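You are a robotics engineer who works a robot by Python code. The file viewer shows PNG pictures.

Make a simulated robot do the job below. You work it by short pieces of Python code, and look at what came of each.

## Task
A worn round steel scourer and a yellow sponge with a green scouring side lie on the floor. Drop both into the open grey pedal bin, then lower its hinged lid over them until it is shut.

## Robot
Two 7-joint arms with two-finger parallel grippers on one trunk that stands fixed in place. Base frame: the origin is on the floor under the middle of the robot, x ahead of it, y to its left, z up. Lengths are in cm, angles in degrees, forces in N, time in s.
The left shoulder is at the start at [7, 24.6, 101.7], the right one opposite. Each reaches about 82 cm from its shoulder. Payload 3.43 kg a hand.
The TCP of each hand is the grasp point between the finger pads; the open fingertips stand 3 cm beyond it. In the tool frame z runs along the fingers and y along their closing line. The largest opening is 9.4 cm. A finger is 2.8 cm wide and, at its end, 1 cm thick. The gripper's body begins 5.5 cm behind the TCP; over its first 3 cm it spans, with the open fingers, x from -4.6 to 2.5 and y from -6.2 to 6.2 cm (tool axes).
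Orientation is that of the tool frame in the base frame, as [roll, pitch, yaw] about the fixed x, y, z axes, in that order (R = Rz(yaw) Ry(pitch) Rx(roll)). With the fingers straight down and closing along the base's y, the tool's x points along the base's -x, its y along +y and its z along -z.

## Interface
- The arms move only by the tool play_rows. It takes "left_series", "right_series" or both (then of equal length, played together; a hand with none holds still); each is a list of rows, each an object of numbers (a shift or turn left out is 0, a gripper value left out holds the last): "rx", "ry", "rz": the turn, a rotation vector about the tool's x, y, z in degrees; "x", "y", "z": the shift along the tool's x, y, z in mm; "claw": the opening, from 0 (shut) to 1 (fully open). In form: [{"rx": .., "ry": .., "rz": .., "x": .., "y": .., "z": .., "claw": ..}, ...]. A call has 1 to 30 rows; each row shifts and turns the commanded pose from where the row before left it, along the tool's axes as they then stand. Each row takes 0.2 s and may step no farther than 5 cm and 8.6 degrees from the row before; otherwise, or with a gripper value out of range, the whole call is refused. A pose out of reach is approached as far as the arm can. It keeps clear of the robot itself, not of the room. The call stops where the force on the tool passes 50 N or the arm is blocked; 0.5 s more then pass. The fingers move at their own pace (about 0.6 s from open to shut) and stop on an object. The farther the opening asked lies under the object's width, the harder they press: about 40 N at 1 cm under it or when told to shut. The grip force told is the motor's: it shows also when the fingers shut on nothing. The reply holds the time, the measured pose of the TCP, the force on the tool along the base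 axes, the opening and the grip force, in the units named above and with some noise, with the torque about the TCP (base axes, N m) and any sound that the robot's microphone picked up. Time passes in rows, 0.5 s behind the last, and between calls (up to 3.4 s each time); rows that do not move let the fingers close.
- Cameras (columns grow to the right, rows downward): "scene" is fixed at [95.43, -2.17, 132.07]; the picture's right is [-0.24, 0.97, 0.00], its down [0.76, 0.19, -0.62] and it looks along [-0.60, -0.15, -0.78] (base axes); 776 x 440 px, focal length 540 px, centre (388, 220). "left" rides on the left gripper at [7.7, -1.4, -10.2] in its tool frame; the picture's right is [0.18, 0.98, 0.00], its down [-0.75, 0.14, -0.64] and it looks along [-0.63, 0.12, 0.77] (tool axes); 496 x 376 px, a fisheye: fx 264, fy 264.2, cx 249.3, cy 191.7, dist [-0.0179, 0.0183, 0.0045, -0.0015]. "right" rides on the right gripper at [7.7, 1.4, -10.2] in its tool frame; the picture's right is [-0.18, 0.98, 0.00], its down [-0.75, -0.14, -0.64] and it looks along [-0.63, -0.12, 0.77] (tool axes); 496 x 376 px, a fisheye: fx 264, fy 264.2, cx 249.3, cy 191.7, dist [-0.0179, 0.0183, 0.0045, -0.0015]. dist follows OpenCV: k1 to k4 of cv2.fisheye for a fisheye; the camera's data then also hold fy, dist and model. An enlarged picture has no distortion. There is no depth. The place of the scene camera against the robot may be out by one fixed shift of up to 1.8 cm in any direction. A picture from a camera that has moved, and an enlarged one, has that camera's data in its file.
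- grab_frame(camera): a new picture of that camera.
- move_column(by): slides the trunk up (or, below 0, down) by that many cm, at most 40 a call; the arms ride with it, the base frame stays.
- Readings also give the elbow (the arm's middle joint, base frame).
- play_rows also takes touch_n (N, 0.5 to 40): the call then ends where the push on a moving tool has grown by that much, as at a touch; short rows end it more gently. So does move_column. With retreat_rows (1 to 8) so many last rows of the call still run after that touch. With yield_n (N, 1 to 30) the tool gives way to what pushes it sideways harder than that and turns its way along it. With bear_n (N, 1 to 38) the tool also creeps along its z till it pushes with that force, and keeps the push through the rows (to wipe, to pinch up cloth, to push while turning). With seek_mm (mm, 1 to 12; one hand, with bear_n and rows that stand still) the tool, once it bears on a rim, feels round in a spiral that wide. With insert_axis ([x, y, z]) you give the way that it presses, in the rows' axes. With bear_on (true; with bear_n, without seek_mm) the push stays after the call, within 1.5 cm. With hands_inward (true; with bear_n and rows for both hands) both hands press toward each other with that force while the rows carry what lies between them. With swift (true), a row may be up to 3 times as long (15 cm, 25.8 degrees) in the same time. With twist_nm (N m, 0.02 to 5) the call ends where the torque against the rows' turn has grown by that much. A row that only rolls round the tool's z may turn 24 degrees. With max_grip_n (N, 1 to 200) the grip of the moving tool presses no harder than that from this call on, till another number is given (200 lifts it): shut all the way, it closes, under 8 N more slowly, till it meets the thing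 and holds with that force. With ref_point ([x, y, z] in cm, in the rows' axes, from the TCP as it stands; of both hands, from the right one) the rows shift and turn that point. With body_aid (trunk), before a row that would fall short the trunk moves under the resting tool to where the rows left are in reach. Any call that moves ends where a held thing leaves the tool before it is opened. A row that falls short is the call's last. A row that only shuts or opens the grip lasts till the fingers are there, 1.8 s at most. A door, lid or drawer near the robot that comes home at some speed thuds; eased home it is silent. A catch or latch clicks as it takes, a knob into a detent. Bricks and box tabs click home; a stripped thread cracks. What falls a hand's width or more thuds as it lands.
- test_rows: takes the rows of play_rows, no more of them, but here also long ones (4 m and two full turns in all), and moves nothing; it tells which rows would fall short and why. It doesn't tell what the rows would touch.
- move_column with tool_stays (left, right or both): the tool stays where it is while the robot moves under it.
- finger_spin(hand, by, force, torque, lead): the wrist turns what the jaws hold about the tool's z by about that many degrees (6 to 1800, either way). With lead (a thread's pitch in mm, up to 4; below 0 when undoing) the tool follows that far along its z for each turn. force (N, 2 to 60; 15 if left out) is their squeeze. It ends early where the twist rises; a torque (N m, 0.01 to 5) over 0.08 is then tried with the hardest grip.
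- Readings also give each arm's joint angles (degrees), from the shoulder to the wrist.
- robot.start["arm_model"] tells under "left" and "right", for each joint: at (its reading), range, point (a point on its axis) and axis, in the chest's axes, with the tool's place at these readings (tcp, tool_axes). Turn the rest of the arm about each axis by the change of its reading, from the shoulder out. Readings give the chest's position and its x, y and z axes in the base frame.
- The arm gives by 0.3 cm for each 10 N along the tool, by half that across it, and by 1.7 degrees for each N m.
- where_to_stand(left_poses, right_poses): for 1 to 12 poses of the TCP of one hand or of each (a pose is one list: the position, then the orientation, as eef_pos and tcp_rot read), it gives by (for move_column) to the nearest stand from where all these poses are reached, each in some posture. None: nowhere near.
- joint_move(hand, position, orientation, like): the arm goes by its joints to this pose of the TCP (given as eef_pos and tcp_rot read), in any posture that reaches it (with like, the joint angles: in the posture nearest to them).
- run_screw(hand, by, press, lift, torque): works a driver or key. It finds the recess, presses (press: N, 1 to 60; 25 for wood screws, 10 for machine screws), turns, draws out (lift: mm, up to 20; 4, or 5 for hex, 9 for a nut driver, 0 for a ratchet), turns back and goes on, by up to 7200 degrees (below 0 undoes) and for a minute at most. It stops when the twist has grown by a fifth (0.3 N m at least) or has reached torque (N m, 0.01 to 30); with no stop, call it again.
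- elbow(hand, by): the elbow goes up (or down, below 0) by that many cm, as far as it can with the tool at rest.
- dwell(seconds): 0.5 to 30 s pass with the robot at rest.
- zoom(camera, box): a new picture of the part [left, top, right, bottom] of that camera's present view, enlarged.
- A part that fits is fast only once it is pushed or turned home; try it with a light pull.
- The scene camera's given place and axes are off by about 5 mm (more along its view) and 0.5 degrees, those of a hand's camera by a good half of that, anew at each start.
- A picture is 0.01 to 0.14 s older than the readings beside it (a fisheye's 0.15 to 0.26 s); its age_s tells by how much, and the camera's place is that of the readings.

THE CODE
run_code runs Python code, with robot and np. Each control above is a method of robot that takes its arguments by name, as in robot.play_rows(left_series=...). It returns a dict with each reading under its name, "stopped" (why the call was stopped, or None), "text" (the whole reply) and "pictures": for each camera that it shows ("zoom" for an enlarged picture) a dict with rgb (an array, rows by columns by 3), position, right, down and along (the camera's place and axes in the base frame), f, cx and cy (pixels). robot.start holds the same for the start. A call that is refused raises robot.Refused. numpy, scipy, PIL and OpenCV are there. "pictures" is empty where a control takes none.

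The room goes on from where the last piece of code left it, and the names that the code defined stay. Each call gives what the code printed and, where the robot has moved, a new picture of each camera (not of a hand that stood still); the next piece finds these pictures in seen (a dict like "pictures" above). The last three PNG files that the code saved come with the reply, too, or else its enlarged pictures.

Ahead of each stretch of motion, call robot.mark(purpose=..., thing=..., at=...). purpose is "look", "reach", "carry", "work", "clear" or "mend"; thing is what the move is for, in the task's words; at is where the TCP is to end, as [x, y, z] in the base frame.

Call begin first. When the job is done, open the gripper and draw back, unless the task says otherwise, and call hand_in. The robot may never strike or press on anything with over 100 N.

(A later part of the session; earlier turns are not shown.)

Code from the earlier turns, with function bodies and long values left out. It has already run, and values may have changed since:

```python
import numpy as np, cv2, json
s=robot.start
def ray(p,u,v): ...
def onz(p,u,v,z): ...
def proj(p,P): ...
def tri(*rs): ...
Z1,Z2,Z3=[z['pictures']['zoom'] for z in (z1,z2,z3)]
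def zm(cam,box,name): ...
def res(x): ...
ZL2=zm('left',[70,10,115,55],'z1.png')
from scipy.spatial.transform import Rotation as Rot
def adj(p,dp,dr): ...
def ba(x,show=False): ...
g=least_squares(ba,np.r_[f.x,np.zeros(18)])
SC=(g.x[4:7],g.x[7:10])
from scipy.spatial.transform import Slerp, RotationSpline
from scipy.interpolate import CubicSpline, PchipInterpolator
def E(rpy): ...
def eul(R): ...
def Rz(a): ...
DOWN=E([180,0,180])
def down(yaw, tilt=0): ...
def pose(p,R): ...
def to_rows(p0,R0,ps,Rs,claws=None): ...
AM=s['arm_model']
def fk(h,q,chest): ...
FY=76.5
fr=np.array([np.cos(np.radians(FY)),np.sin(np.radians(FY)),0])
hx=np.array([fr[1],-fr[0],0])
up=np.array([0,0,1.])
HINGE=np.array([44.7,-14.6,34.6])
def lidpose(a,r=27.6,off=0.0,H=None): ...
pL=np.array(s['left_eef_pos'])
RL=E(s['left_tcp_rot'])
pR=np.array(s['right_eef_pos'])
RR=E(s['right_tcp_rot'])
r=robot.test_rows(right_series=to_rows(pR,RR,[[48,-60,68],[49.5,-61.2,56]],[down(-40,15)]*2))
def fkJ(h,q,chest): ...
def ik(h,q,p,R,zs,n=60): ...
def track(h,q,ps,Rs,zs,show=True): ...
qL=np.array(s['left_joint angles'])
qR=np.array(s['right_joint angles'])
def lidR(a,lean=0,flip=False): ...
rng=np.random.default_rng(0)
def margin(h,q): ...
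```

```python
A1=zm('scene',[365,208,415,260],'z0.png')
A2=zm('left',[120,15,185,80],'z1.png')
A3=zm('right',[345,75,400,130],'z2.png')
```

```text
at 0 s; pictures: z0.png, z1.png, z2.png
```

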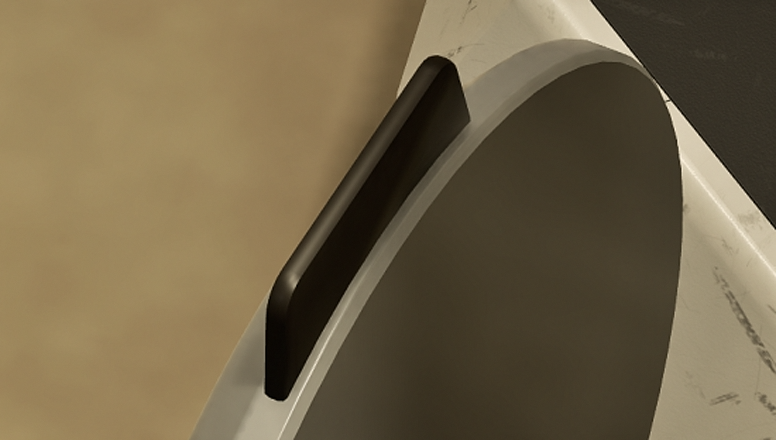

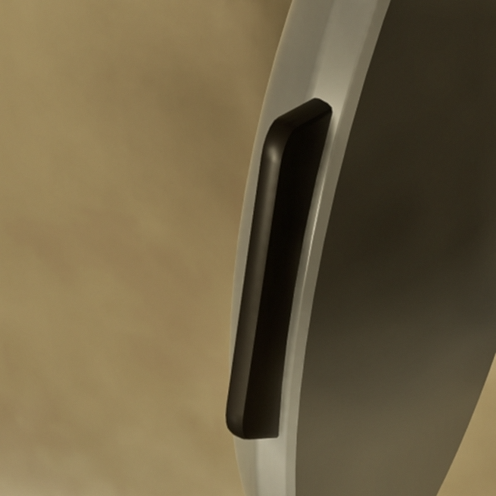

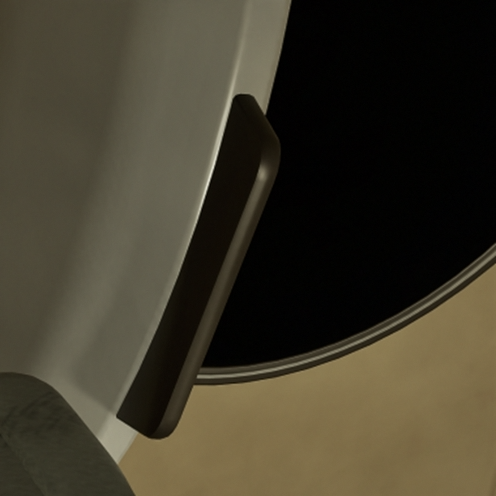

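```python
for zs in (62,66,70):
  for lean in (15,22,30):
    ps=[[44,10,zs-10],[42,24,zs-2]]+[lidpose(95,34)[0]]+[lidpose(a,28.5)[0] for a in (95,80,60,40,20,0,-2)]+[lidpose(0,34)[0]]
    Rs=[down(-90),down(-170)]+[lidR(a,lean,True) for a in (95,95,80,60,40,20,0,-2,0)]
    print(zs,lean,robot.test_rows(left_series=to_rows(pL,RL,[np.array(p)+up*(101.7-zs) for p in ps],Rs))['text'])
    Rs[:2]=[down(90),down(170)]
    print(zs,lean,'+',robot.test_rows(left_series=to_rows(pL,RL,[np.array(p)+up*(101.7-zs) for p in ps],Rs))['text'])
    if lean==22: track('left',qL,ps,Rs,zs)
for zs in (46,50):
  for t in (15,20,25):
    R=down(-40,t);G=np.array([50.3,-61.9,1.0])-2.6*R.apply([0,0,1])
    ps=[G-12*R.apply([0,0,1]),G]
    print(zs,t,robot.test_rows(right_series=to_rows(pR,RR,[p+up*(101.7-zs) for p in ps],[R,R]))['text'])
    o=track('right',qR,ps,[R,R],zs)
zs=68
ps=[[49,-61,22],[40,-40,60],[34,-17,68],[44,0,55],[46,-1,40],[44,0,55],[30,-17,66],[24,-42,40],[21.5,-43.9,14],[21.5,-43.9,3.4]]
Rs=[down(-40,25),down(-25,25),down(-5,25),down(10,15),down(10,10),down(10,15),down(-15,25),down(-60,10),down(-82),down(-82)]
print(robot.test_rows(right_series=to_rows(pR,RR,[np.array(p)+up*(101.7-zs) for p in ps],Rs))['text'])
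_=track('right',o[-1][0],ps,Rs,zs)
```

```text
85.  98.  35.] err 0.0 elb [27. 15. 80.] wr [ 37. -17.  81.]
[45.86 -9.79 62.67] q [127.  11.  82.  92.  85.  84.  45.] err 0.0 elb [30. 27. 79.] wr [40. -5. 80.]
[48.03 -0.74 59.28] q [114.  38.  85. 109.  88.  67.  46.] err 0.0 elb [30. 40. 72.] wr [43.  9. 75.]
[49.8   6.63 52.92] q [ 93.  58.  90. 114. 103.  49.  30.] err 0.0 elb [25. 48. 63.] wr [46. 21. 64.]
[50.95 11.44 44.35] q [ 65.  63. 100. 105. 135.  45.  -9.] err 0.0 elb [21. 49. 56.] wr [48. 29. 50.]
[51.35 13.11 34.6 ] q [ 43.  53. 109.  84. 155.  62. -44.] err 0.0 elb [21. 46. 48.] wr [49. 32. 35.]
[51.35 13.1  33.61] q [ 42.  51. 109.  82. 155.  64. -47.] err 0.0 elb [21. 45. 47.] wr [49. 32. 33.]
[52.64 18.46 34.6 ] q [ 44.  55. 109.  78. 152.  72. -47.] err 0.0 elb [21. 47. 49.] wr [50. 37. 35.]
62 30 left hand would fall short: row 1, 2, 3, 4, 5, 6, 7, 8, 10, 11 (row 1: joint 7 at its end (1 is at the shoulder); short by 9.2 cm and 51.0 degrees; another posture of the arm reaches the last pose; with body_aid the robot looks for a place from which the rows are in reach)
62 30 + every row is in reach
66 15 left hand would fall short: row 1, 2, 3, 4, 5, 6, 7, 8, 9 (row 1: joint 7 at its end (1 is at the shoulder); short by 9.2 cm and 51.0 degrees; another posture of the arm reaches the last pose; with body_aid the robot looks for a place from which the rows are in reach)
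66 15 + every row is in reach
66 22 left hand would fall short: row 1, 2, 3, 4, 5, 6, 7, 8 (row 1: joint 7 at its end (1 is at the shoulder); short by 9.2 cm and 51.0 degrees; another posture of the arm reaches the last pose; with body_aid the robot looks for a place from which the rows are in reach)
66 22 + every row is in reach
[44. 10. 56.] q [126.  35.  66. 110.  88.  95. -53.] err 0.0 elb [28. 39. 80.] wr [44. 10. 75.]
[42. 24. 64.] q [144.  58.  58. 115.  82. 115.   2.] err 0.0 elb [19. 48. 79.] wr [42. 24. 83.]
[ 44.01 -17.48  68.47] q [134. -14.  79.  68.  85. 100.  33.] err 0.0 elb [27. 15. 85.] wr [ 37. -17.  86.]
[ 44.12 -17.02  62.99] q [130. -12.  77.  75.  83.  93.  41.] err 0.0 elb [29. 16. 83.] wr [ 37. -17.  81.]
[45.86 -9.79 62.67] q [124.  11.  80.  96.  82.  80.  50.] err 0.0 elb [31. 27. 82.] wr [40. -5. 80.]
[48.03 -0.74 59.28] q [110.  39.  82. 112.  85.  62.  50.] err 0.0 elb [30. 40. 74.] wr [43.  9. 75.]
[49.8   6.63 52.92] q [ 90.  58.  87. 114. 103.  45.  29.] err 0.0 elb [25. 48. 66.] wr [46. 21. 64.]
[50.95 11.44 44.35] q [ 60.  61. 100. 102. 137.  44. -15.] err 0.0 elb [22. 49. 58.] wr [48. 29. 50.]
[51.35 13.11 34.6 ] q [ 40.  48. 109.  77. 153.  66. -49.] err 0.0 elb [22. 44. 50.] wr [49. 32. 35.]
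[51.35 13.1  33.61] q [ 39.  46. 109.  74. 154.  69. -52.] err 0.0 elb [22. 44. 50.] wr [49. 32. 33.]
[52.64 18.46 34.6 ] q [ 42.  50. 109.  70. 151.  76. -52.] err 0.0 elb [22. 45. 51.] wr [50. 37. 35.]
66 30 left hand would fall short: row 1, 2, 3, 4, 5, 6, 7, 8, 9, 10, 11 (row 1: joint 7 at its end (1 is at the shoulder); short by 9.2 cm and 51.0 degrees; another posture of the arm reaches the last pose; with body_aid the robot looks for a place from which the rows are in reach)
66 30 + every row is in reach
70 15 left hand would fall short: row 1, 2, 3, 4, 5, 6, 7, 8 (row 1: joint 7 at its end (1 is at the shoulder); short by 9.2 cm and 51.0 degrees; another posture of the arm reaches the last pose; with body_aid the robot looks for a place from which the rows are in reach)
70 15 + every row is in reach
70 22 left hand would fall short: row 1, 2, 3, 4, 5, 6, 7, 8, 9, 10, 11 (row 1: joint 7 at its end (1 is at the shoulder); short by 9.2 cm and 51.0 degrees; another posture of the arm reaches the last pose; with body_aid the robot looks for a place from which the rows are in reach)
70 22 + every row is in reach
[44. 10. 60.] q [126.  35.  66. 110.  88.  95. -53.] err 0.0 elb [28. 39. 84.] wr [44. 10. 79.]
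[42. 24. 68.] q [144.  58.  58. 115.  82. 115.   2.] err 0.0 elb [19. 48. 83.] wr [42. 24. 87.]
[ 44.01 -17.48  68.47] q [131. -13.  78.  73.  83.  96.  39.] err 0.0 elb [28. 15. 87.] wr [ 37. -17.  86.]
[ 44.12 -17.02  62.99] q [126. -13.  75.  78.  81.  90.  46.] err 0.0 elb [30. 16. 86.] wr [ 37. -17.  81.]
[45.86 -9.79 62.67] q [120.  11.  78.  99.  79.  76.  55.] err 0.0 elb [32. 27. 84.] wr [40. -5. 80.]
[48.03 -0.74 59.28] q [107.  39.  79. 113.  81.  57.  53.] err 0.0 elb [30. 40. 77.] wr [43.  9. 75.]
[49.8   6.63 52.92] q [ 86.  57.  85. 113. 103.  40.  27.] err 0.0 elb [25. 47. 69.] wr [46. 21. 64.]
[50.95 11.44 44.35] q [ 56.  58. 101.  98. 138.  44. -22.] err 0.0 elb [22. 48. 61.] wr [48. 29. 50.]
[51.35 13.11 34.6 ] q [ 38.  43. 109.  68. 151.  71. -55.] err 0.0 elb [22. 42. 52.] wr [49. 32. 35.]
[51.35 13.1  33.61] q [ 38.  41. 109.  64. 151.  74. -57.] err 0.0 elb [22. 41. 52.] wr [49. 32. 33.]
[52.64 18.46 34.6 ] q [ 41.  44. 108.  60. 148.  81. -58.] err 0.0 elb [22. 43. 53.] wr [50. 37. 35.]
70 30 left hand would fall short: row 1, 2, 3, 4, 5, 6, 7, 8, 9, 10, 11 (row 1: joint 7 at its end (1 is at the shoulder); short by 9.2 cm and 51.0 degrees; another posture of the arm reaches the last pose; with body_aid the robot looks for a place from which the rows are in reach)
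70 30 + every row is in reach
46 15 every row is in reach
[ 47.41 -59.47  15.1 ] q [121.  22. -34.  85.  50. -30. -23.] err 0.0 elb [ 31. -37.  58.] wr [ 44. -56.  33.]
[ 49.78 -61.47   3.51] q [ 96.  28. -24.  61.  52. -30. -19.] err 0.0 elb [ 32. -39.  46.] wr [ 46. -58.  22.]
46 20 every row is in reach
[ 46.47 -58.69  14.72] q [126.  24. -31.  92.  50. -17. -34.] err 0.0 elb [ 29. -38.  59.] wr [ 41. -55.  33.]
[ 49.62 -61.33   3.44] q [ 99.  30. -20.  66.  52. -19. -29.] err 0.0 elb [ 32. -40.  47.] wr [ 45. -57.  21.]
46 25 every row is in reach
[ 45.57 -57.93  14.23] q [132.  32. -27.  99.  47.  -2. -46.] err 0.0 elb [ 27. -41.  60.] wr [ 39. -53.  31.]
[ 49.46 -61.19   3.36] q [102.  36. -14.  71.  50.  -7. -41.] err 0.0 elb [ 30. -42.  48.] wr [ 43. -56.  21.]
50 15 every row is in reach
[ 47.41 -59.47  15.1 ] q [115.  24. -31.  82.  51. -27. -25.] err 0.0 elb [ 31. -38.  59.] wr [ 44. -56.  33.]
[ 49.78 -61.47   3.51] q [ 86.  29. -21.  52.  53. -31. -17.] err 0.0 elb [ 32. -40.  46.] wr [ 46. -58.  22.]
50 20 every row is in reach
[ 46.47 -58.69  14.72] q [120.  28. -27.  89.  50. -13. -37.] err 0.0 elb [ 30. -40.  60.] wr [ 41. -55.  33.]
[ 49.62 -61.33   3.44] q [ 90.  31. -17.  58.  53. -20. -28.] err 0.0 elb [ 31. -40.  47.] wr [ 45. -57.  21.]
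50 25 every row is in reach
[ 45.57 -57.93  14.23] q [126.  38. -21.  95.  44.   3. -49.] err 0.0 elb [ 27. -43.  61.] wr [ 39. -53.  31.]
[ 49.46 -61.19   3.36] q [ 93.  37.  -8.  63.  51.  -7. -41.] err 0.0 elb [ 30. -42.  48.] wr [ 43. -56.  21.]
right hand would fall short: row 2, 3, 4, 5, 6, 7, 8, 9 (row 2: the arm would meet the robot's body; short by 1.4 cm and 0.0 degrees; another posture of the arm reaches the last pose; with body_aid the robot looks for a place from which the rows are in reach)
[ 49. -61.  22.] q [ 95.  38.  -8.  66.  50.  -5. -43.] err 0.0 elb [ 30. -43.  67.] wr [ 43. -56.  39.]
[ 40. -40.  60.] q [169. -22. -35. 133.  61. -40. -33.] err 0.6 elb [ 15. -15.  95.] wr [ 33. -37.  77.]
[ 34. -17.  68.] q [169. -22.  -8. 107.  55. -86.  12.] err 15.6 elb [ 15. -14.  94.] wr [ 46. -21.  83.]
[44.  0. 55.] q [143.   9.  50. 111. -42. -57.  82.] err 14.2 elb [ 26. -27.  90.] wr [39. -1. 73.]
[46. -1. 40.] q [124.   0.  40. 103. -55. -43.  81.] err 0.0 elb [ 32. -23.  83.] wr [43. -2. 59.]
[44.  0. 55.] q [143.   9.  50. 111. -41. -57.  82.] err 0.0 elb [ 26. -27.  90.] wr [39. -1. 73.]
[ 30. -17.  66.] q [169.  51.  58. 143. -28. -98. 122.] err 1.6 elb [ 12. -45.  88.] wr [ 24. -14.  84.]
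[ 24. -42.  40.] q [ 143.  146.   36.  143.  -64. -163.  140.] err 7.4 elb [ -5. -42.  48.] wr [ 26. -39.  60.]
[ 21.5 -43.9  14. ] q [ 161.  146.    8.  100.  -73. -163.  154.] err 15.0 elb [  2. -41.  45.] wr [ 35. -43.  38.]
[ 21.5 -43.9   3.4] q [ 150.  146.   -3.   80. -128.  -59.   94.] err 0.0 elb [ -2. -41.  46.] wr [ 21. -44.  22.]
at 0 s; pictures: scene
```

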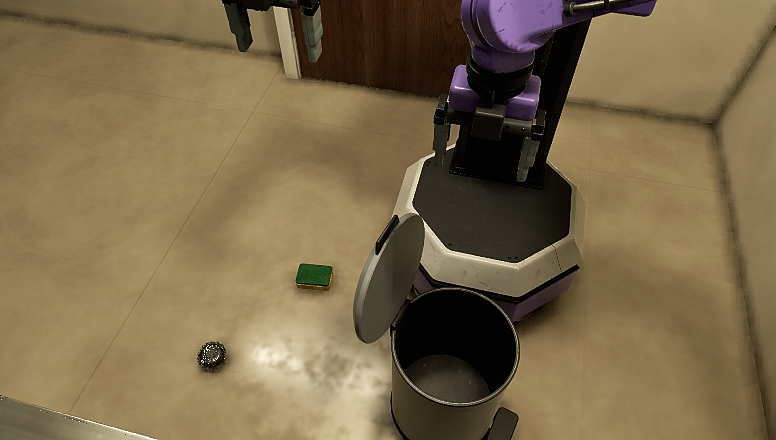

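```python
def dense(ps,Rs,N=400):
    ps=np.array(ps,float);Rc=Rot.concatenate(list(Rs))
    d=[max(np.linalg.norm(ps[i+1]-ps[i])/4.8,np.degrees((Rs[i].inv()*Rs[i+1]).magnitude())/8.3,1e-3) for i in range(len(ps)-1)]
    t=np.r_[0,np.cumsum(d)];u=np.linspace(0,t[-1],N)
    fp=CubicSpline(t,ps,bc_type='natural');fR=Slerp(t,Rc)
    P=fp(u);R=fR(u)
    c=np.maximum(np.linalg.norm(np.diff(P,axis=0),axis=1)/4.8,np.degrees((R[:-1].inv()*R[1:]).magnitude())/8.3)
    return fp,fR,u,np.r_[0,np.cumsum(c)]
def path(ps,Rs,n=None,v=0.9,ri=3,ro=3):
    fp,fR,u,S=dense(ps,Rs)
    def prof(n):
        k=np.arange(n);return np.minimum(1,np.minimum((k+1)/(ri+1),(n-k)/(ro+1)))
    if n is None:
        n=2
        while prof(n).sum()*v<S[-1]:n+=1
    w=prof(n);uu=np.clip(np.interp(np.cumsum(w)/w.sum()*S[-1],S,u),0,u[-1])
    return list(fp(uu)),list(fR(uu))
def lid_clear(pts,a=95):
    # distance of upper arm / forearm / wrist centre lines from the lid disc with its tab
    e=np.cos(np.radians(a))*fr+np.sin(np.radians(a))*up;n=np.cross(hx,e);C=HINGE+12.3*e
    L=np.vstack([np.linspace(pts[i],pts[j],15) for i,j in ((1,3),(3,5),(5,6))])-C
    h=L@n;r=np.linalg.norm(L-np.outer(h,n),axis=1)
    return np.hypot(h,np.maximum(0,r-14.6)).min()
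zs=70
RS=down(-40,15);GS=np.array([50.3,-61.9,1.0])-2.6*RS.apply([0,0,1])
W=[GS+up*21,[49,-48,52],[48,-30,67],[48,-16,70],[48,-4,63],[48,0,52],[48,0,43]]
WR=[RS,down(-32,15),down(-22,15),down(-15,15),down(-10,12),down(-10,8),down(-10,5)]
P1,R1=path(W,WR,v=0.95);print(len(P1))
W2=[[48,0,43],[48,0,52],[47.5,-4,63],[46,-17,69.5],[42,-31,62],[31,-42,38],[22.5,-43.9,15]]
WR2=[down(-10,5),down(-10,8),down(-12,12),down(-22,15),down(-38,12),down(-62,5),down(-82)]
P2,R2=path(W2,WR2,v=0.95);print(len(P2))
q0=track('right',qR,[GS-12*RS.apply([0,0,1]),GS],[RS,RS],49)[-1][0]
o=track('right',q0,P1+P2,R1+R2,zs,show=False)
for p,(q,e,pts) in list(zip(P1+P2,o))[::3]:print(p,q.round(),'%.1f'%e,pts[3].round(),'clr %.1f'%lid_clear(pts))
print(robot.test_rows(right_series=to_rows(pR,RR,[np.array(p)+up*(101.7-zs) for p in W+W2[1:]+[[21.5,-43.9,3.4]]],WR+WR2[1:]+[down(-82)]))['text'])
```

```text
26
27
[ 47.41 -59.47  15.1 ] q [117.  24. -32.  83.  51. -28. -24.] err 0.0 elb [ 31. -38.  58.] wr [ 44. -56.  33.]
[ 49.78 -61.47   3.51] q [ 89.  29. -22.  54.  53. -30. -18.] err 0.0 elb [ 32. -40.  46.] wr [ 46. -58.  22.]
[ 49.77 -61.07  25.57] [ 92.  28. -22.  58.  53. -30. -19.] 0.0 [ 32. -39.  68.] clr 25.3
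[ 49.59 -57.33  35.03] [114.  22. -29.  80.  50. -27. -23.] 0.0 [ 32. -37.  78.] clr 27.4
[ 49.23 -51.27  47.16] [134.   7. -35.  99.  49. -34. -19.] 0.0 [ 29. -30.  88.] clr 28.0
[ 48.62 -42.93  57.8 ] [151. -10. -34. 109.  48. -46.  -9.] 0.0 [ 23. -21.  94.] clr 25.6
[ 48.05 -32.12  65.9 ] [167. -22. -23. 113.  47. -59.   6.] 0.0 [ 16. -15.  96.] clr 22.2
[ 47.98 -19.34  70.12] [169. -22.  -6. 100.  42. -75.  29.] 3.1 [ 15. -14.  96.] clr 21.8
[48.01 -6.78 65.88] [167.  -8.  25. 103.   8. -62.  59.] 0.0 [ 16. -19.  97.] clr 20.6
[48.   -0.33 54.27] [152. -19.  28.  98.   8. -50.  60.] 0.0 [ 22. -14.  93.] clr 18.0
[48.    0.06 44.13] [137. -22.  24.  94.   1. -41.  60.] 0.0 [ 27. -13.  87.] clr 15.5
[48.02  0.14 46.32] [140. -21.  26.  95.   1. -43.  62.] 0.0 [ 26. -13.  89.] clr 16.5
[47.79 -1.41 58.33] [157. -14.  30.  99.   4. -54.  65.] 0.0 [ 20. -16.  94.] clr 18.9
[ 46.9  -10.14  67.88] [169.   2.  27. 106.  -1. -66.  71.] 0.0 [ 15. -24.  98.] clr 21.0
[ 44.81 -22.81  68.14] [169.  35.  28. 117. -28. -82.  95.] 0.0 [ 14. -40.  94.] clr 20.4
[ 41.16 -32.64  60.14] [169.  68.  21. 128. -48. -99. 115.] 0.0 [ 12. -51.  81.] clr 19.1
[ 36.18 -38.84  49.54] [ 159.  114.   26.  134.  -63. -134.  131.] 0.0 [  6. -52.  59.] clr 22.2
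[ 30.91 -42.04  37.78] [ 148.  143.   27.  132.  -91. -130.  117.] 0.0 [ -3. -43.  50.] clr 26.6
[ 26.16 -43.42  25.45] [ 137.  146.   21.  120. -113.  -98.  105.] 0.0 [ -7. -42.  51.] clr 30.8
[ 22.86 -43.86  16.05] [ 138.  146.   12.  105. -122.  -78.  102.] 0.0 [ -7. -41.  51.] clr 31.6
right hand would fall short: row 3, 4, 5, 6, 7, 8, 9, 10, 11 (row 3: the arm would meet the robot's body; short by 1.1 cm and 0.0 degrees; another posture of the arm reaches the last pose; with body_aid the robot looks for a place from which the rows are in reach)
at 0 s; pictures: scene
```

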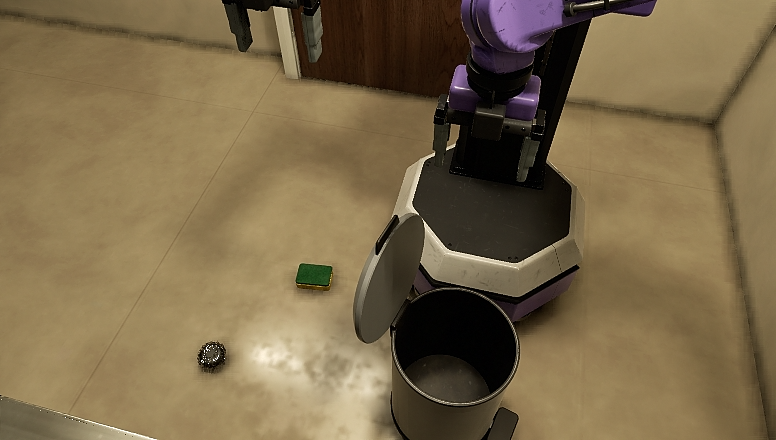

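```python
PARK=np.array([43,27,98.]);RPARK=lidR(90,15,True)
print(eul(RPARK),eul(down(166.5,-15)))
Lrows=to_rows(pL,RL,[(pL+PARK)/2,PARK],[down(83,0),RPARK])
def t2(ps,Rs):
    rr=to_rows(pR,RR,ps,Rs);ll=Lrows+[{'x':0}]*(len(rr)-2)
    return robot.test_rows(left_series=ll,right_series=rr)['text']
for zs in (68,72,76,82):
    ps=[GS-12*RS.apply([0,0,1])+up*52.7,GS+up*52.7]+[np.array(p)+up*(101.7-zs) for p in W[1:]+W2[1:]+[[21.5,-43.9,3.4]]]
    print(zs,t2(ps,[RS,RS]+WR[1:]+WR2[1:]+[down(-82)]))
```

```text
[180.  -15.  -13.5] [-180.   -15.   -13.5]
68 right hand would fall short: row 4, 5, 6, 7, 8, 9, 10, 11, 12, 13 (row 4: the arm would meet the robot's body; short by 1.9 cm and 1.0 degrees; another posture of the arm reaches the last pose; with body_aid the robot looks for a place from which the rows are in reach)
72 right hand would fall short: row 5, 6, 7, 8 (row 5: the arm would meet the robot's body; short by 13.5 cm and 7.0 degrees; another posture of the arm reaches the last pose; with body_aid the robot looks for a place from which the rows are in reach)
76 right hand would fall short: row 5, 6, 7 (row 5: the arm would meet the robot's body; short by 8.9 cm and 4.0 degrees; another posture of the arm reaches the last pose; with body_aid the robot looks for a place from which the rows are in reach)
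82 right hand would fall short: row 6, 15 (row 6: the arm would meet the robot's body; short by 3.1 cm and 1.0 degrees; the last pose is in reach with the trunk moved by -10.0 cm; with body_aid the robot looks for a place from which the rows are in reach)
at 0 s; pictures: scene
```

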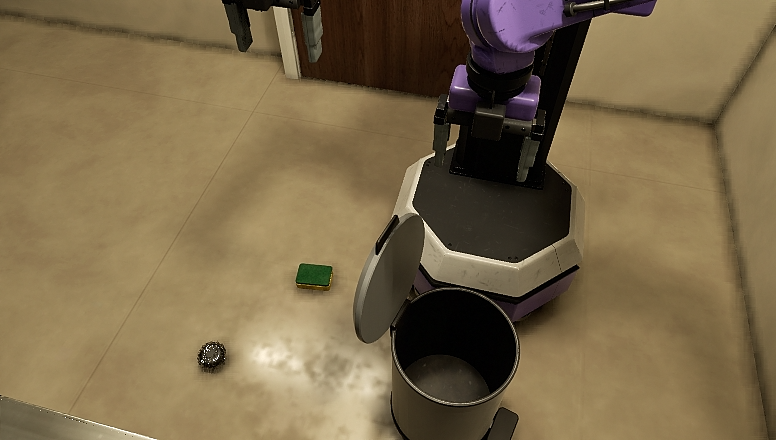

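```python
def mk(y1,t1,y2,t2_,xo=48,zd=44):
    W=[GS+up*(zs-49),[49,-48,53],[xo,-30,67],[xo,-16,70],[48,-4,63],[48,0,52],[48,0,zd]]
    WR=[RS,down((-40+y1)/2,(15+t1)/2),down(y1,t1),down(y1,t1),down((y1+y2)/2,(t1+t2_)/2),down(y2,t2_),down(y2,t2_)]
    W2=[[48,0,zd],[48,0,52],[48,-4,63],[xo,-16,70],[xo-3,-31,64],[33,-42,38],[22.5,-43.9,15],[21.5,-43.9,3.4]]
    WR2=WR[:2:-1]+[down(y1*.8-82*.2,t1*.8),down(y1*.35-82*.65,t1*.35),down(-82),down(-82)]
    return W,WR,W2,WR2
zs=72
for y1,t1,y2,t2_ in [(-40,15,-40,0),(-40,35,-40,10),(-15,40,0,20),(10,40,20,20),(10,20,30,10),(-70,0,-70,0),(-82,-20,-82,-15),(0,55,10,30),(30,30,40,20)]:
    W,WR,W2,WR2=mk(y1,t1,y2,t2_,50)
    ps=W+W2[1:]+W2[-2::-1];Rs=WR+WR2[1:]+WR2[-2::-1]
    o=track('right',q0,ps,Rs,zs,show=False);Q=np.array([a[0] for a in o])
    print((y1,t1,y2,t2_),'qmin',Q.min(0).round(),'qmax',Q.max(0).round(),'err %.1f'%max(a[1] for a in o),'clr %.1f %.1f'%(lid_clear(o[6][2]),lid_clear(o[-1][2])))
    print('    ',t2([GS-12*RS.apply([0,0,1])+up*52.7]+[np.array(p)+up*(101.7-zs) for p in ps],[RS]+Rs)[:170])
```

```text
(-40, 15, -40, 0) qmin [ 53. -22. -36.  54. -41. -69. -18.] qmax [169.  40.  28. 127.  53.  17.  93.] err 0.7 clr 15.4 15.2
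     every row is in reach
(-40, 35, -40, 10) qmin [  45.  -22.  -33.   54. -145.  -73.  -20.] qmax [169.  67.  43. 130.  53.  -8. 170.] err 2.8 clr 15.6 14.9
     right hand would fall short: row 4 (row 4: the arm would meet the robot's body; short by 14.3 cm and 6.0 degrees; the last pose is in reach with the trunk moved by -40.0 
(-15, 40, 0, 20) qmin [  89.  -22.  -29.   54. -128. -109.  -39.] qmax [169. 146.  62. 131.  69. -13. 119.] err 5.5 clr 13.3 9.5
     right hand would fall short: row 4, 5, 6, 7, 8, 9, 10, 11, 12, 13, 18, 19, 20, 21, 22 (row 4: the arm would meet the robot's body; short by 4.1 cm and 3.0 degrees; the la
(10, 40, 20, 20) qmin [  89.  -22.  -28.   54. -128. -107.  -74.] qmax [169. 146.  62. 132.  93. -14. 108.] err 6.0 clr 12.9 8.5
     right hand would fall short: row 4, 5, 6, 7, 8, 9, 10, 11, 12, 13, 18, 19, 20, 21, 22 (row 4: the arm would meet the robot's body; short by 1.0 cm and 1.0 degrees; the la
(10, 20, 30, 10) qmin [  89.  -22.  -32.   54. -128. -111.  -36.] qmax [169. 146.  65. 128.  53. -27. 107.] err 2.5 clr 14.0 8.5
     right hand would fall short: row 5, 6, 7, 8 (row 5: the arm would meet the robot's body; short by 10.3 cm and 0.0 degrees; the last pose is in reach with the trunk moved 
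(-70, 0, -70, 0) qmin [ 54. -22. -39.  54. -50. -85. -18.] qmax [165.  37.  27. 124.  56.  20. 120.] err 0.0 clr 15.4 15.3
     every row is in reach
(-82, -20, -82, -15) qmin [ 50. -22. -39.  54. -11. -95. -18.] qmax [162.  50.  29. 121.  73.  14. 104.] err 0.0 clr 11.8 11.8
     every row is in reach
(0, 55, 10, 30) qmin [  89.  -22.  -25.   54.  -67.  -30. -135.] qmax [169. 146.  70. 138.  74. 104.  52.] err 6.7 clr 11.1 6.5
     right hand would fall short: row 4, 5, 6, 7, 8, 9, 10, 11, 12, 13, 18, 19, 20, 21, 22 (row 4: the arm would meet the robot's body; short by 3.1 cm and 4.0 degrees; the la
(30, 30, 40, 20) qmin [  89.  -22.  -30.   54. -128. -108.  -67.] qmax [169. 146.  62. 130.  72. -11. 107.] err 3.0 clr 11.6 7.3
     right hand would fall short: row 5, 6, 7, 8 (row 5: the arm would meet the robot's body; short by 9.5 cm and 0.0 degrees; the last pose is in reach with the trunk moved b
at 0 s; pictures: scene
```

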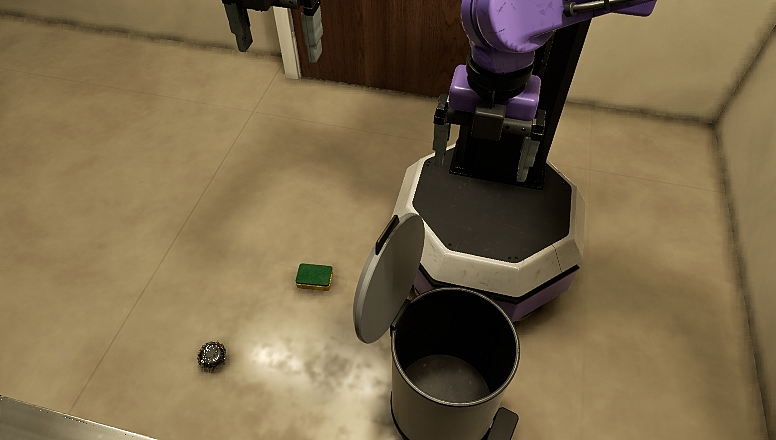

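```python
cur={'left':(pL,RL),'right':(pR,RR)}
def upd(r):
    global last
    last=r
    for h in('left','right'):
        if h+'_eef_pos' in r: cur[h]=(np.array(r[h+'_eef_pos']),E(r[h+'_tcp_rot']))
    return r
RPARK=lidR(90,20,True)
PRE=GS-12*RS.apply([0,0,1])
Pl,Rl=path([pL,(pL+PARK)/2,PARK],[RL,down(83,-10),RPARK],v=1.0,ri=2,ro=2)
Pr,Rr=path([pR,PRE+up*52.7],[RR,RS],n=len(Pl))
ll=to_rows(pL,RL,Pl,Rl);rr=to_rows(pR,RR,Pr,Rr)
t=robot.test_rows(left_series=ll,right_series=rr)['text'];print(len(ll),t)
if t=='every row is in reach':
    robot.mark(purpose='reach',thing='steel scourer',at=[float(a) for a in GS])
    r=upd(robot.play_rows(left_series=ll,right_series=rr));print(r['text'])
    if r['stopped'] is None and np.linalg.norm(cur['left'][0]-PARK)<2:
        r=upd(robot.move_column(by=-40));print(r['stopped'])
        if r['stopped'] is None:
            r=upd(robot.move_column(by=float(PRE[2]-cur['right'][0][2])));print(r['text'])
```

```text
23 every row is in reach
time: 5.1
left_eef_pos: [43.13, 26.95, 98.02]
left_tcp_rot: [180.0, -20.0, -13.6]
left_force: [0.4, 0.7, 0.1]
left_wrist_torque: [0.01, 0.02, -0.01]
left_grip_width: 9.4
left_gripper_force: 0.1
left_joint angles: [140.5, 76.1, 63.7, 127.6, 68.8, 102.9, 4.7]
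left_elbow: [14.11, 52.14, 107.93]
right_eef_pos: [47.28, -59.37, 67.82]
right_tcp_rot: [179.9, 14.8, 140.0]
right_force: [0.0, -0.6, 0.0]
right_wrist_torque: [0.02, 0.0, 0.02]
right_grip_width: 9.4
right_gripper_force: 0.1
right_joint angles: [117.3, 24.1, -31.2, 82.9, 49.3, -27.3, -23.7]
right_elbow: [30.88, -37.76, 111.08]
left joints allow a turn about the tool's z of: [180.0, -170.0]
right joints allow a turn about the tool's z of: [200.0, -230.0]
trunk travel left (down, up): [-59.7, 24.3]
chest position: [0.05, -0.06, 101.72]
chest axes: [[1.0, 0.0, -0.0001], [0.0, 1.0, 0.0001], [0.0001, -0.0001, 1.0]]
None
time: 13.1
left_eef_pos: [43.09, 27.04, 45.52]
left_tcp_rot: [180.0, -20.0, -13.6]
left_force: [0.5, 0.4, 0.7]
left_wrist_torque: [-0.02, -0.01, -0.01]
left_grip_width: 9.4
left_gripper_force: 0.1
left_joint angles: [140.6, 75.9, 63.9, 127.2, 68.9, 103.3, 4.3]
left_elbow: [14.13, 52.0, 55.36]
right_eef_pos: [47.34, -59.35, 15.16]
right_tcp_rot: [180.0, 14.8, 140.0]
right_force: [0.1, 0.1, -0.6]
right_wrist_torque: [-0.04, 0.01, -0.02]
right_grip_width: 9.4
right_gripper_force: 0.1
right_joint angles: [117.6, 23.7, -31.6, 83.2, 50.0, -27.5, -24.0]
right_elbow: [31.08, -37.72, 58.72]
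trunk travel left (down, up): [-7.0, 77.0]
chest position: [0.03, -0.15, 48.92]
chest axes: [[1.0, 0.0, -0.0001], [0.0, 1.0, 0.0], [0.0001, 0.0, 1.0]]
at 13 s; pictures: scene, right, left
```

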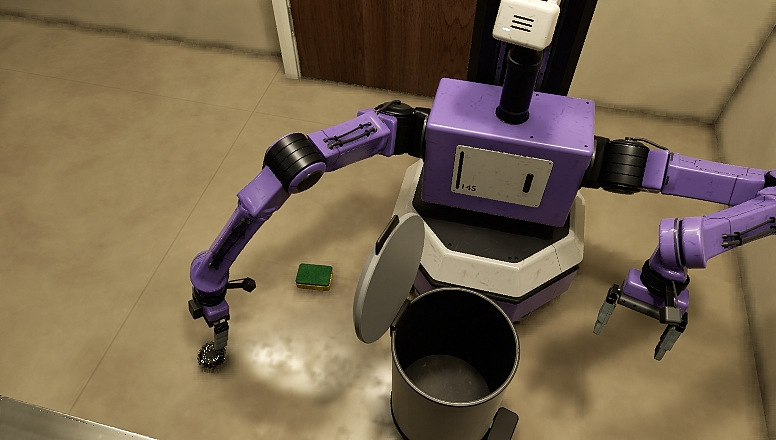

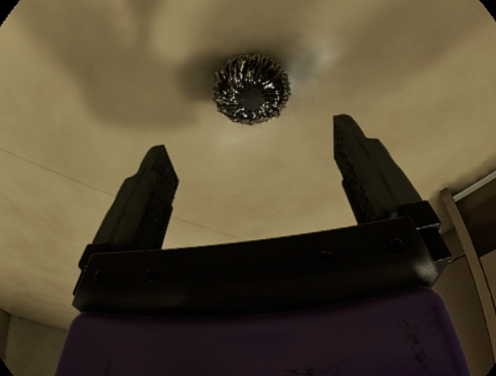

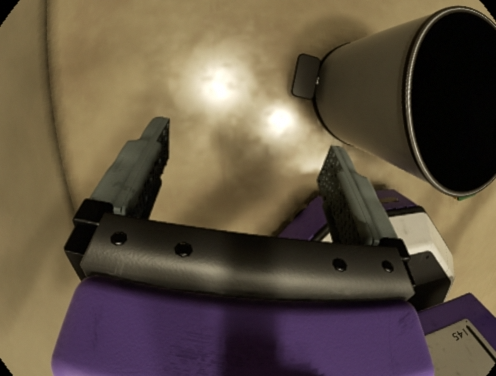

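```python
LP1=seen['left']
B1=zm('right',[200,40,305,140],'z0.png')
p=seen['right']
for uv in [(213,91),(291,89),(251,54),(251,125),(252,89)]:print(onz(p,*uv,1.6))
print(onz(p,252,98,3.1), tri(ray(p,252,98),ray(adj(ZL2,g.x[10:13],g.x[13:16]),253,290),ray(adj(Z3,*SC),345,205)))
B2=zm('scene',[180,280,270,380],'z1.png')
```

```text
[ 47.24 -63.67   1.6 ]
[ 52.89 -58.92   1.6 ]
[ 47.57 -58.51   1.6 ]
[ 52.86 -64.8    1.6 ]
[ 50.02 -61.29   1.6 ]
[ 49.98 -61.36   3.1 ] (array([ 50.25, -61.86,   2.84]), [0.337461916089828, 0.1268790460105794, 0.2693791534776839])
at 13 s; pictures: z0.png, z1.png
```

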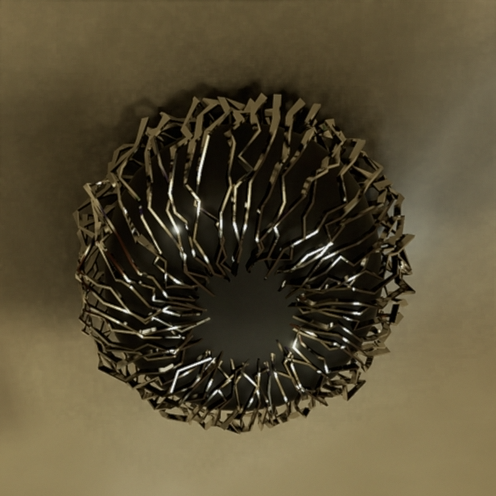

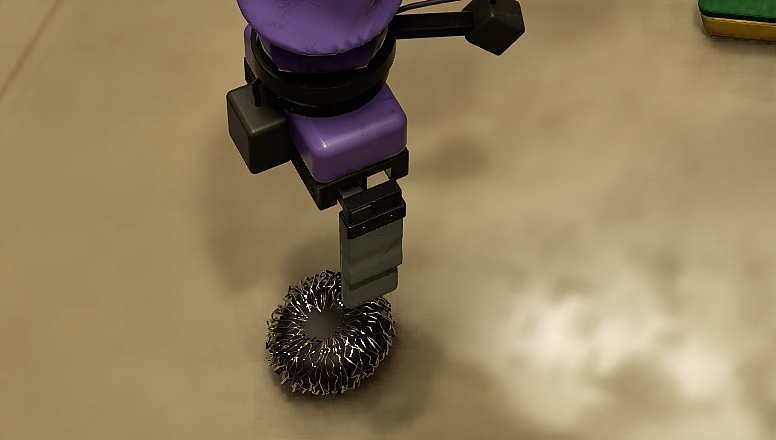

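```python
def go(h,ps,Rs,claws=None,tail=[],test=True,v=0.9,ri=3,ro=3,n=None,**kw):
    p0,R0=cur[h]
    P,R=path([p0]+[np.array(p,float) for p in ps],[R0]+list(Rs),v=v,ri=ri,ro=ro,n=n)
    rows=to_rows(p0,R0,P,R,None if claws is None else claws(len(P)))+tail
    if test:
        t=robot.test_rows(**{h+'_series':rows})['text']
        if t!='every row is in reach': raise RuntimeError(t)
    return upd(robot.play_rows(**{h+'_series':rows},**kw))
def brief(r,h):
    print('t',r['time'],'stopped',r['stopped'],{k:v for k,v in r.items() if k.startswith(h+'_')},[l for l in r['text'].splitlines() if 'sound' in l or 'heard' in l or 'microphone' in l])
GS=np.array([50.1,-61.5,1.55])-2.12*RS.apply([0,0,1]);print(GS)
robot.mark(purpose='reach',thing='steel scourer',at=[float(a) for a in GS])
r=go('right',[GS],[RS],v=0.5,ri=2,ro=4,tail=[{'x':0},{'claw':0.0}],max_grip_n=20)
print(r['text'])
```

```text
[ 49.68 -61.15   3.6 ]
time: 17.9
left_eef_pos: [43.09, 27.03, 45.33]
left_tcp_rot: [180.0, -20.0, -13.7]
left_force: [0.6, 0.4, -0.5]
left_mean force: [0.19, -0.01, -0.1]
left_wrist_torque: [-0.02, -0.02, -0.03]
left_grip_width: 9.4
left_gripper_force: 0.0
left_joint angles: [140.5, 75.9, 63.8, 127.3, 68.9, 103.1, 4.4]
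left_elbow: [14.13, 52.0, 55.36]
right_eef_pos: [49.7, -61.14, 3.5]
right_tcp_rot: [179.9, 15.2, 139.8]
right_force: [0.3, -0.6, 0.1]
right_mean force: [0.02, 0.15, 0.24]
right_wrist_torque: [0.03, 0.04, -0.01]
right_grip_width: 4.01
right_gripper_force: 12.2
right_joint angles: [90.3, 29.4, -20.2, 56.1, 50.6, -28.6, -17.8]
right_elbow: [31.78, -39.79, 46.16]
right joints allow a turn about the tool's z of: [190.0, -210.0]
trunk travel left (down, up): [-7.0, 77.0]
chest position: [0.03, -0.15, 48.95]
chest axes: [[1.0, 0.0, -0.0001], [0.0, 1.0, 0.0], [0.0001, 0.0, 1.0]]
at 18 s; pictures: scene, right
```

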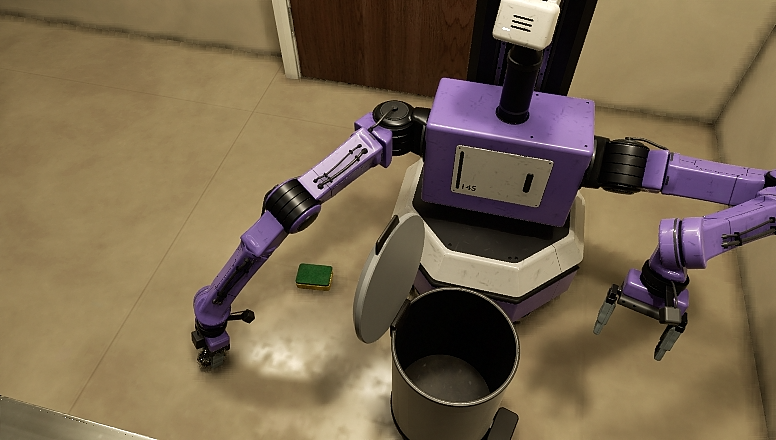

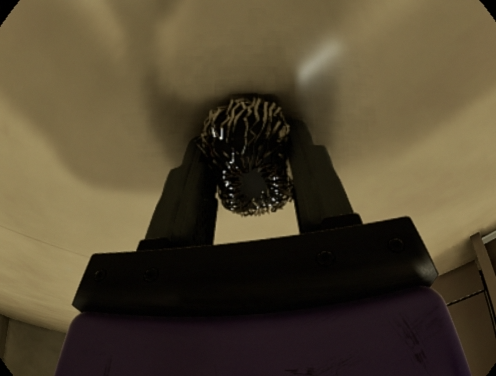

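```python
DROP=np.array([48.2,-0.8,40.])
robot.mark(purpose='carry',thing='steel scourer',at=[float(a) for a in DROP])
r=upd(robot.move_column(by=23));print(r['text'])
def check(h,W,WR,v=0.95):
    p0,R0=cur[h];P,R=path([p0]+[np.array(p,float) for p in W],[R0]+WR,v=v)
    print(len(P),robot.test_rows(**{h+'_series':to_rows(p0,R0,P,R)})['text'])
    o=track(h,np.array(last[h+'_joint angles']),P,R,last['chest position'][2],show=False)
    for i,(p,(q,e,pts)) in enumerate(zip(P,o)):
        if i%2==0 or i==len(P)-1:print(p,q.round(),'%.1f'%e,pts[3].round(),'clr %.1f'%lid_clear(pts))
W=[[50,-49,53],[50,-31,68],[50,-16,70.5],[48.8,-3.5,63.5],[48.2,-0.8,52],DROP]
WR=[down(-55,7),down(-70),down(-70),down(-70),down(-70),down(-70)]
check('right',W,WR)
```

```text
time: 21.6
left_eef_pos: [43.04, 27.0, 68.3]
left_tcp_rot: [180.0, -20.0, -13.7]
left_force: [0.4, -0.6, 0.4]
left_wrist_torque: [0.01, 0.01, 0.01]
left_grip_width: 9.4
left_gripper_force: 0.0
left_joint angles: [140.2, 75.9, 64.0, 127.4, 68.8, 103.0, 4.5]
left_elbow: [14.17, 51.97, 78.56]
right_eef_pos: [49.54, -61.25, 26.39]
right_tcp_rot: [179.9, 15.2, 139.8]
right_force: [0.1, -0.5, -0.1]
right_wrist_torque: [0.0, 0.02, 0.03]
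right_grip_width: 3.23
right_gripper_force: 17.4
right_joint angles: [89.7, 28.6, -21.7, 55.9, 54.0, -29.4, -19.1]
right_elbow: [31.8, -39.42, 69.05]
trunk travel left (down, up): [-30.0, 54.0]
chest position: [0.0, -0.12, 71.81]
chest axes: [[1.0, 0.0, -0.0001], [0.0, 1.0, 0.0001], [0.0001, -0.0001, 1.0]]
27 every row is in reach
[ 49.57 -60.88  27.45] [ 93.  28. -23.  59.  54. -29. -19.] 0.0 [ 32. -39.  70.] clr 25.9
[ 49.69 -59.02  32.71] [104.  23. -28.  70.  53. -31. -14.] 0.0 [ 33. -37.  75.] clr 26.4
[ 49.86 -55.72  41.02] [117.  13. -35.  82.  52. -38.  -4.] 0.0 [ 33. -33.  82.] clr 27.1
[ 49.98 -51.65  48.97] [127.   3. -39.  90.  52. -49.   9.] 0.0 [ 31. -28.  87.] clr 27.5
[ 50.   -46.45  56.23] [136.  -6. -40.  95.  53. -61.  24.] 0.0 [ 29. -23.  91.] clr 28.1
[ 49.96 -40.04  62.45] [144. -15. -38.  97.  55. -73.  40.] 0.0 [ 26. -19.  93.] clr 26.4
[ 49.98 -32.53  67.27] [151. -22. -33.  97.  58. -84.  58.] 0.0 [ 22. -15.  95.] clr 24.8
[ 50.11 -24.13  70.23] [160. -22. -18.  95.  53. -87.  76.] 0.0 [ 19. -15.  96.] clr 23.8
[ 49.96 -15.24  70.38] [164. -22.  -3.  93.  48. -86.  91.] 0.0 [ 17. -14.  97.] clr 23.0
[49.27 -7.04 67.08] [162. -22.  10.  91.  42. -80. 102.] 0.0 [ 18. -13.  96.] clr 22.1
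[48.52 -1.91 60.01] [155. -22.  19.  92.  31. -67. 109.] 0.0 [ 21. -13.  95.] clr 19.7
[48.19 -0.77 51.17] [143. -22.  21.  92.  19. -54. 111.] 0.0 [ 25. -13.  91.] clr 16.9
[48.17 -0.73 43.35] [131. -22.  21.  90.   8. -44. 114.] 0.0 [ 29. -13.  87.] clr 14.6
[48.2 -0.8 40. ] [125. -22.  20.  87.   3. -41. 115.] 0.0 [ 30. -13.  85.] clr 13.1
at 22 s; pictures: scene, right, left
```

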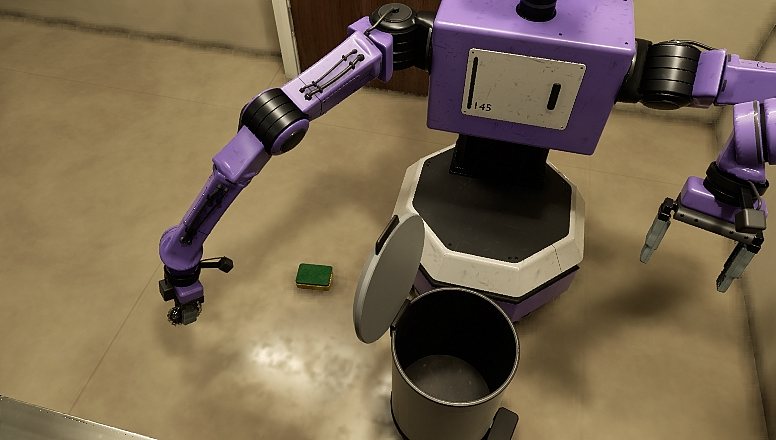

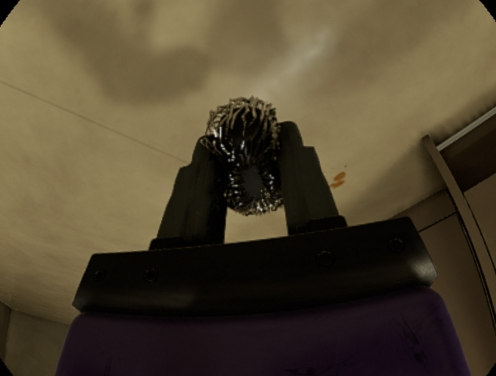

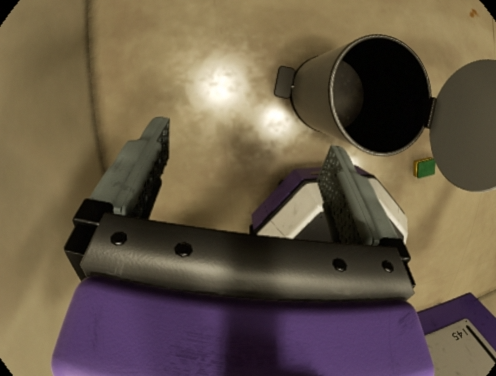

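```python
LP2=seen['left']
C1=zm('left',[320,25,445,165],'c0.png')
C2=zm('left',[405,50,496,200],'c1.png')
C3=zm('left',[410,88,455,138],'c2.png')
DROP=np.array([48.2,-0.8,38.]);W[-1]=DROP
robot.mark(purpose='carry',thing='steel scourer',at=[float(a) for a in DROP])
r=go('right',W,WR,v=0.95);print(r['text'])
```

```text
time: 27.5
left_eef_pos: [43.05, 27.02, 68.33]
left_tcp_rot: [180.0, -20.0, -13.6]
left_force: [0.4, -0.6, 0.0]
left_wrist_torque: [0.02, -0.04, -0.07]
left_grip_width: 9.4
left_gripper_force: 0.0
left_joint angles: [140.2, 75.9, 64.0, 127.4, 68.8, 103.0, 4.6]
left_elbow: [14.17, 51.97, 78.56]
right_eef_pos: [48.44, -0.46, 38.08]
right_tcp_rot: [-179.7, -0.2, 109.8]
right_force: [-0.1, -0.4, -0.5]
right_wrist_torque: [0.02, 0.03, -0.01]
right_grip_width: 3.23
right_gripper_force: 17.6
right_joint angles: [117.1, -14.0, 26.5, 84.5, -18.3, -43.0, 130.1]
right_elbow: [33.07, -16.22, 82.03]
right joints allow a turn about the tool's z of: [40.0, -340.0]
trunk travel left (down, up): [-30.0, 54.0]
chest position: [0.05, -0.07, 71.95]
chest axes: [[1.0, 0.0, -0.0002], [0.0, 1.0, -0.0002], [0.0002, 0.0002, 1.0]]
at 27 s; pictures: scene, right, c0.png, c1.png, c2.png
```

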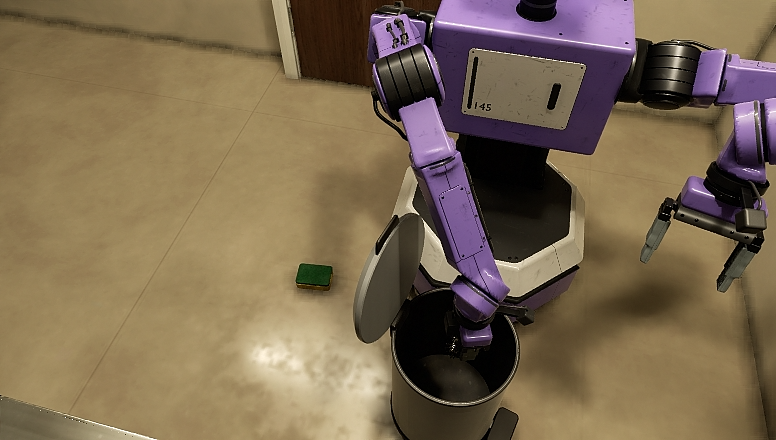

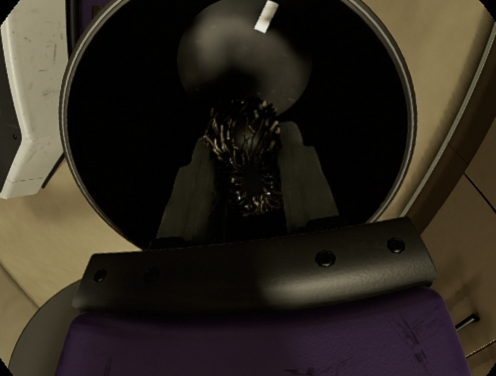

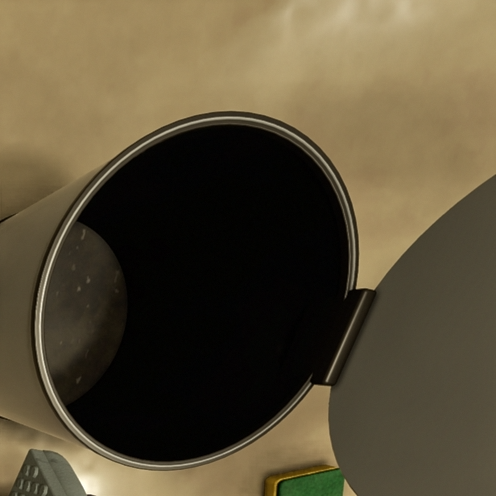

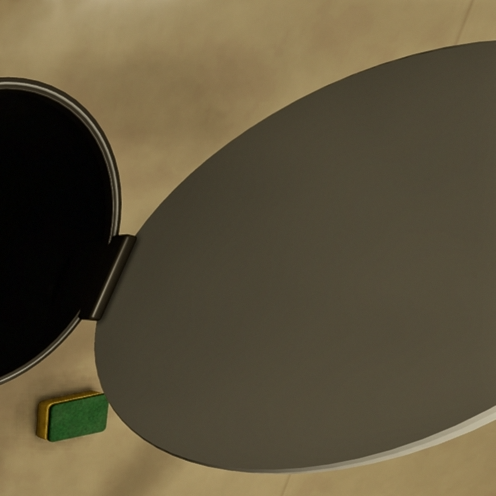

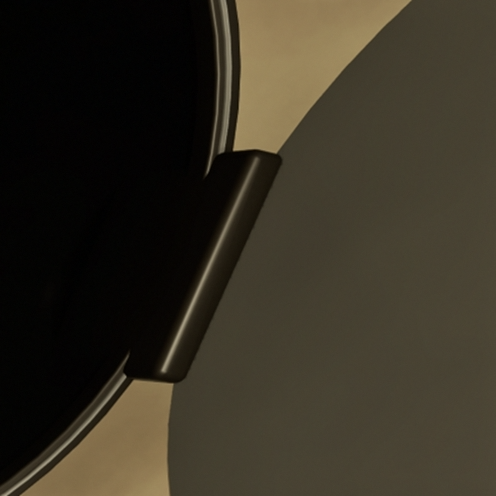

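```python
RP1=seen['right']
robot.mark(purpose='clear',thing='steel scourer',at=[float(a) for a in cur['right'][0]])
r=upd(robot.play_rows(right_series=[{'claw':1.0}]));print(r['text'])
SPG=np.array([21.55,-43.8,3.5]);RG=down(-82.2)
W=[[48.3,-0.8,52],[48.8,-3.5,63.5],[50,-16,70.5],[47,-31,65],[33,-42,38],SPG+up*11]
WR=[down(-70),down(-70),down(-70),down(-72),down(-78),RG]
check('right',W,WR)
_=zm('right',[170,0,320,130],'z0.png')
```

```text
time: 28.4
left_eef_pos: [43.05, 27.01, 68.35]
left_tcp_rot: [180.0, -20.0, -13.7]
left_force: [-0.4, -0.2, 0.2]
left_mean force: [0.21, 0.02, -0.08]
left_wrist_torque: [0.01, 0.01, -0.01]
left_grip_width: 9.4
left_gripper_force: 0.1
left_joint angles: [140.2, 75.9, 64.0, 127.4, 68.8, 103.0, 4.6]
left_elbow: [14.14, 52.21, 78.65]
right_eef_pos: [48.3, -0.51, 38.06]
right_tcp_rot: [-179.7, -0.2, 109.8]
right_force: [-0.6, -1.0, 0.2]
right_mean force: [-0.11, 0.15, -0.08]
right_wrist_torque: [-0.02, 0.01, -0.01]
right_grip_width: 9.37
right_gripper_force: 0.1
right_joint angles: [117.1, -14.1, 26.5, 84.6, -18.3, -42.9, 130.1]
right_elbow: [33.07, -16.22, 82.03]
right joints allow a turn about the tool's z of: [40.0, -340.0]
trunk travel left (down, up): [-30.0, 54.0]
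chest position: [0.05, -0.07, 71.95]
chest axes: [[1.0, 0.0, -0.0001], [0.0, 1.0, -0.0002], [0.0001, 0.0002, 1.0]]
29 every row is in reach
[48.29 -0.51 39.18] [119. -13.  27.  86. -18. -44. 130.] 0.0 [ 33. -17.  83.] clr 11.7
[48.27 -0.56 44.79] [127. -10.  31.  90. -15. -49. 131.] 0.0 [ 31. -18.  87.] clr 14.2
[48.32 -0.91 53.77] [137.  -5.  35.  92.  -9. -60. 133.] 0.0 [ 28. -20.  91.] clr 17.5
[48.7  -2.9  62.45] [146.   1.  37.  91.  -3. -74. 134.] 0.0 [ 25. -23.  95.] clr 20.7
[49.63 -9.22 68.56] [151.   9.  35.  91.  -0. -84. 131.] 0.0 [ 23. -28.  96.] clr 22.6
[ 49.94 -17.87  70.53] [156.  20.  29.  94.  -3. -88. 126.] 0.0 [ 21. -33.  96.] clr 23.1
[ 48.6  -26.34  68.16] [160.  30.  20. 101. -11. -86. 121.] 0.0 [ 18. -38.  95.] clr 22.4
[ 45.96 -33.1   62.96] [165.  40.  10. 109. -23. -80. 117.] 0.0 [ 16. -43.  93.] clr 21.9
[ 42.39 -37.63  56.11] [169.  48.  -2. 117. -36. -71. 115.] 0.0 [ 14. -46.  90.] clr 22.3
[ 38.41 -40.23  48.51] [168.  50. -15. 123. -50. -56. 113.] 0.0 [ 14. -47.  89.] clr 24.1
[ 34.34 -41.67  40.64] [160.  54. -22. 125. -68. -43. 117.] 0.0 [ 15. -49.  86.] clr 26.5
[ 30.33 -42.56  32.66] [146.  61. -21. 122. -90. -33. 128.] 0.0 [ 16. -51.  81.] clr 29.0
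[ 26.4  -43.2   24.61] [ 127.   80.   -8.  114. -109.  -38.  135.] 0.0 [ 13. -53.  73.] clr 31.2
[ 23.   -43.63  17.53] [  85.   72.   20.  104. -128.  -25.  151.] 0.0 [ 16. -52.  68.] clr 32.6
[ 21.55 -43.8   14.5 ] [  73.   69.   28.   98. -137.  -21.  160.] 0.0 [ 17. -51.  66.] clr 32.5
at 28 s; pictures: scene, right, z0.png
```

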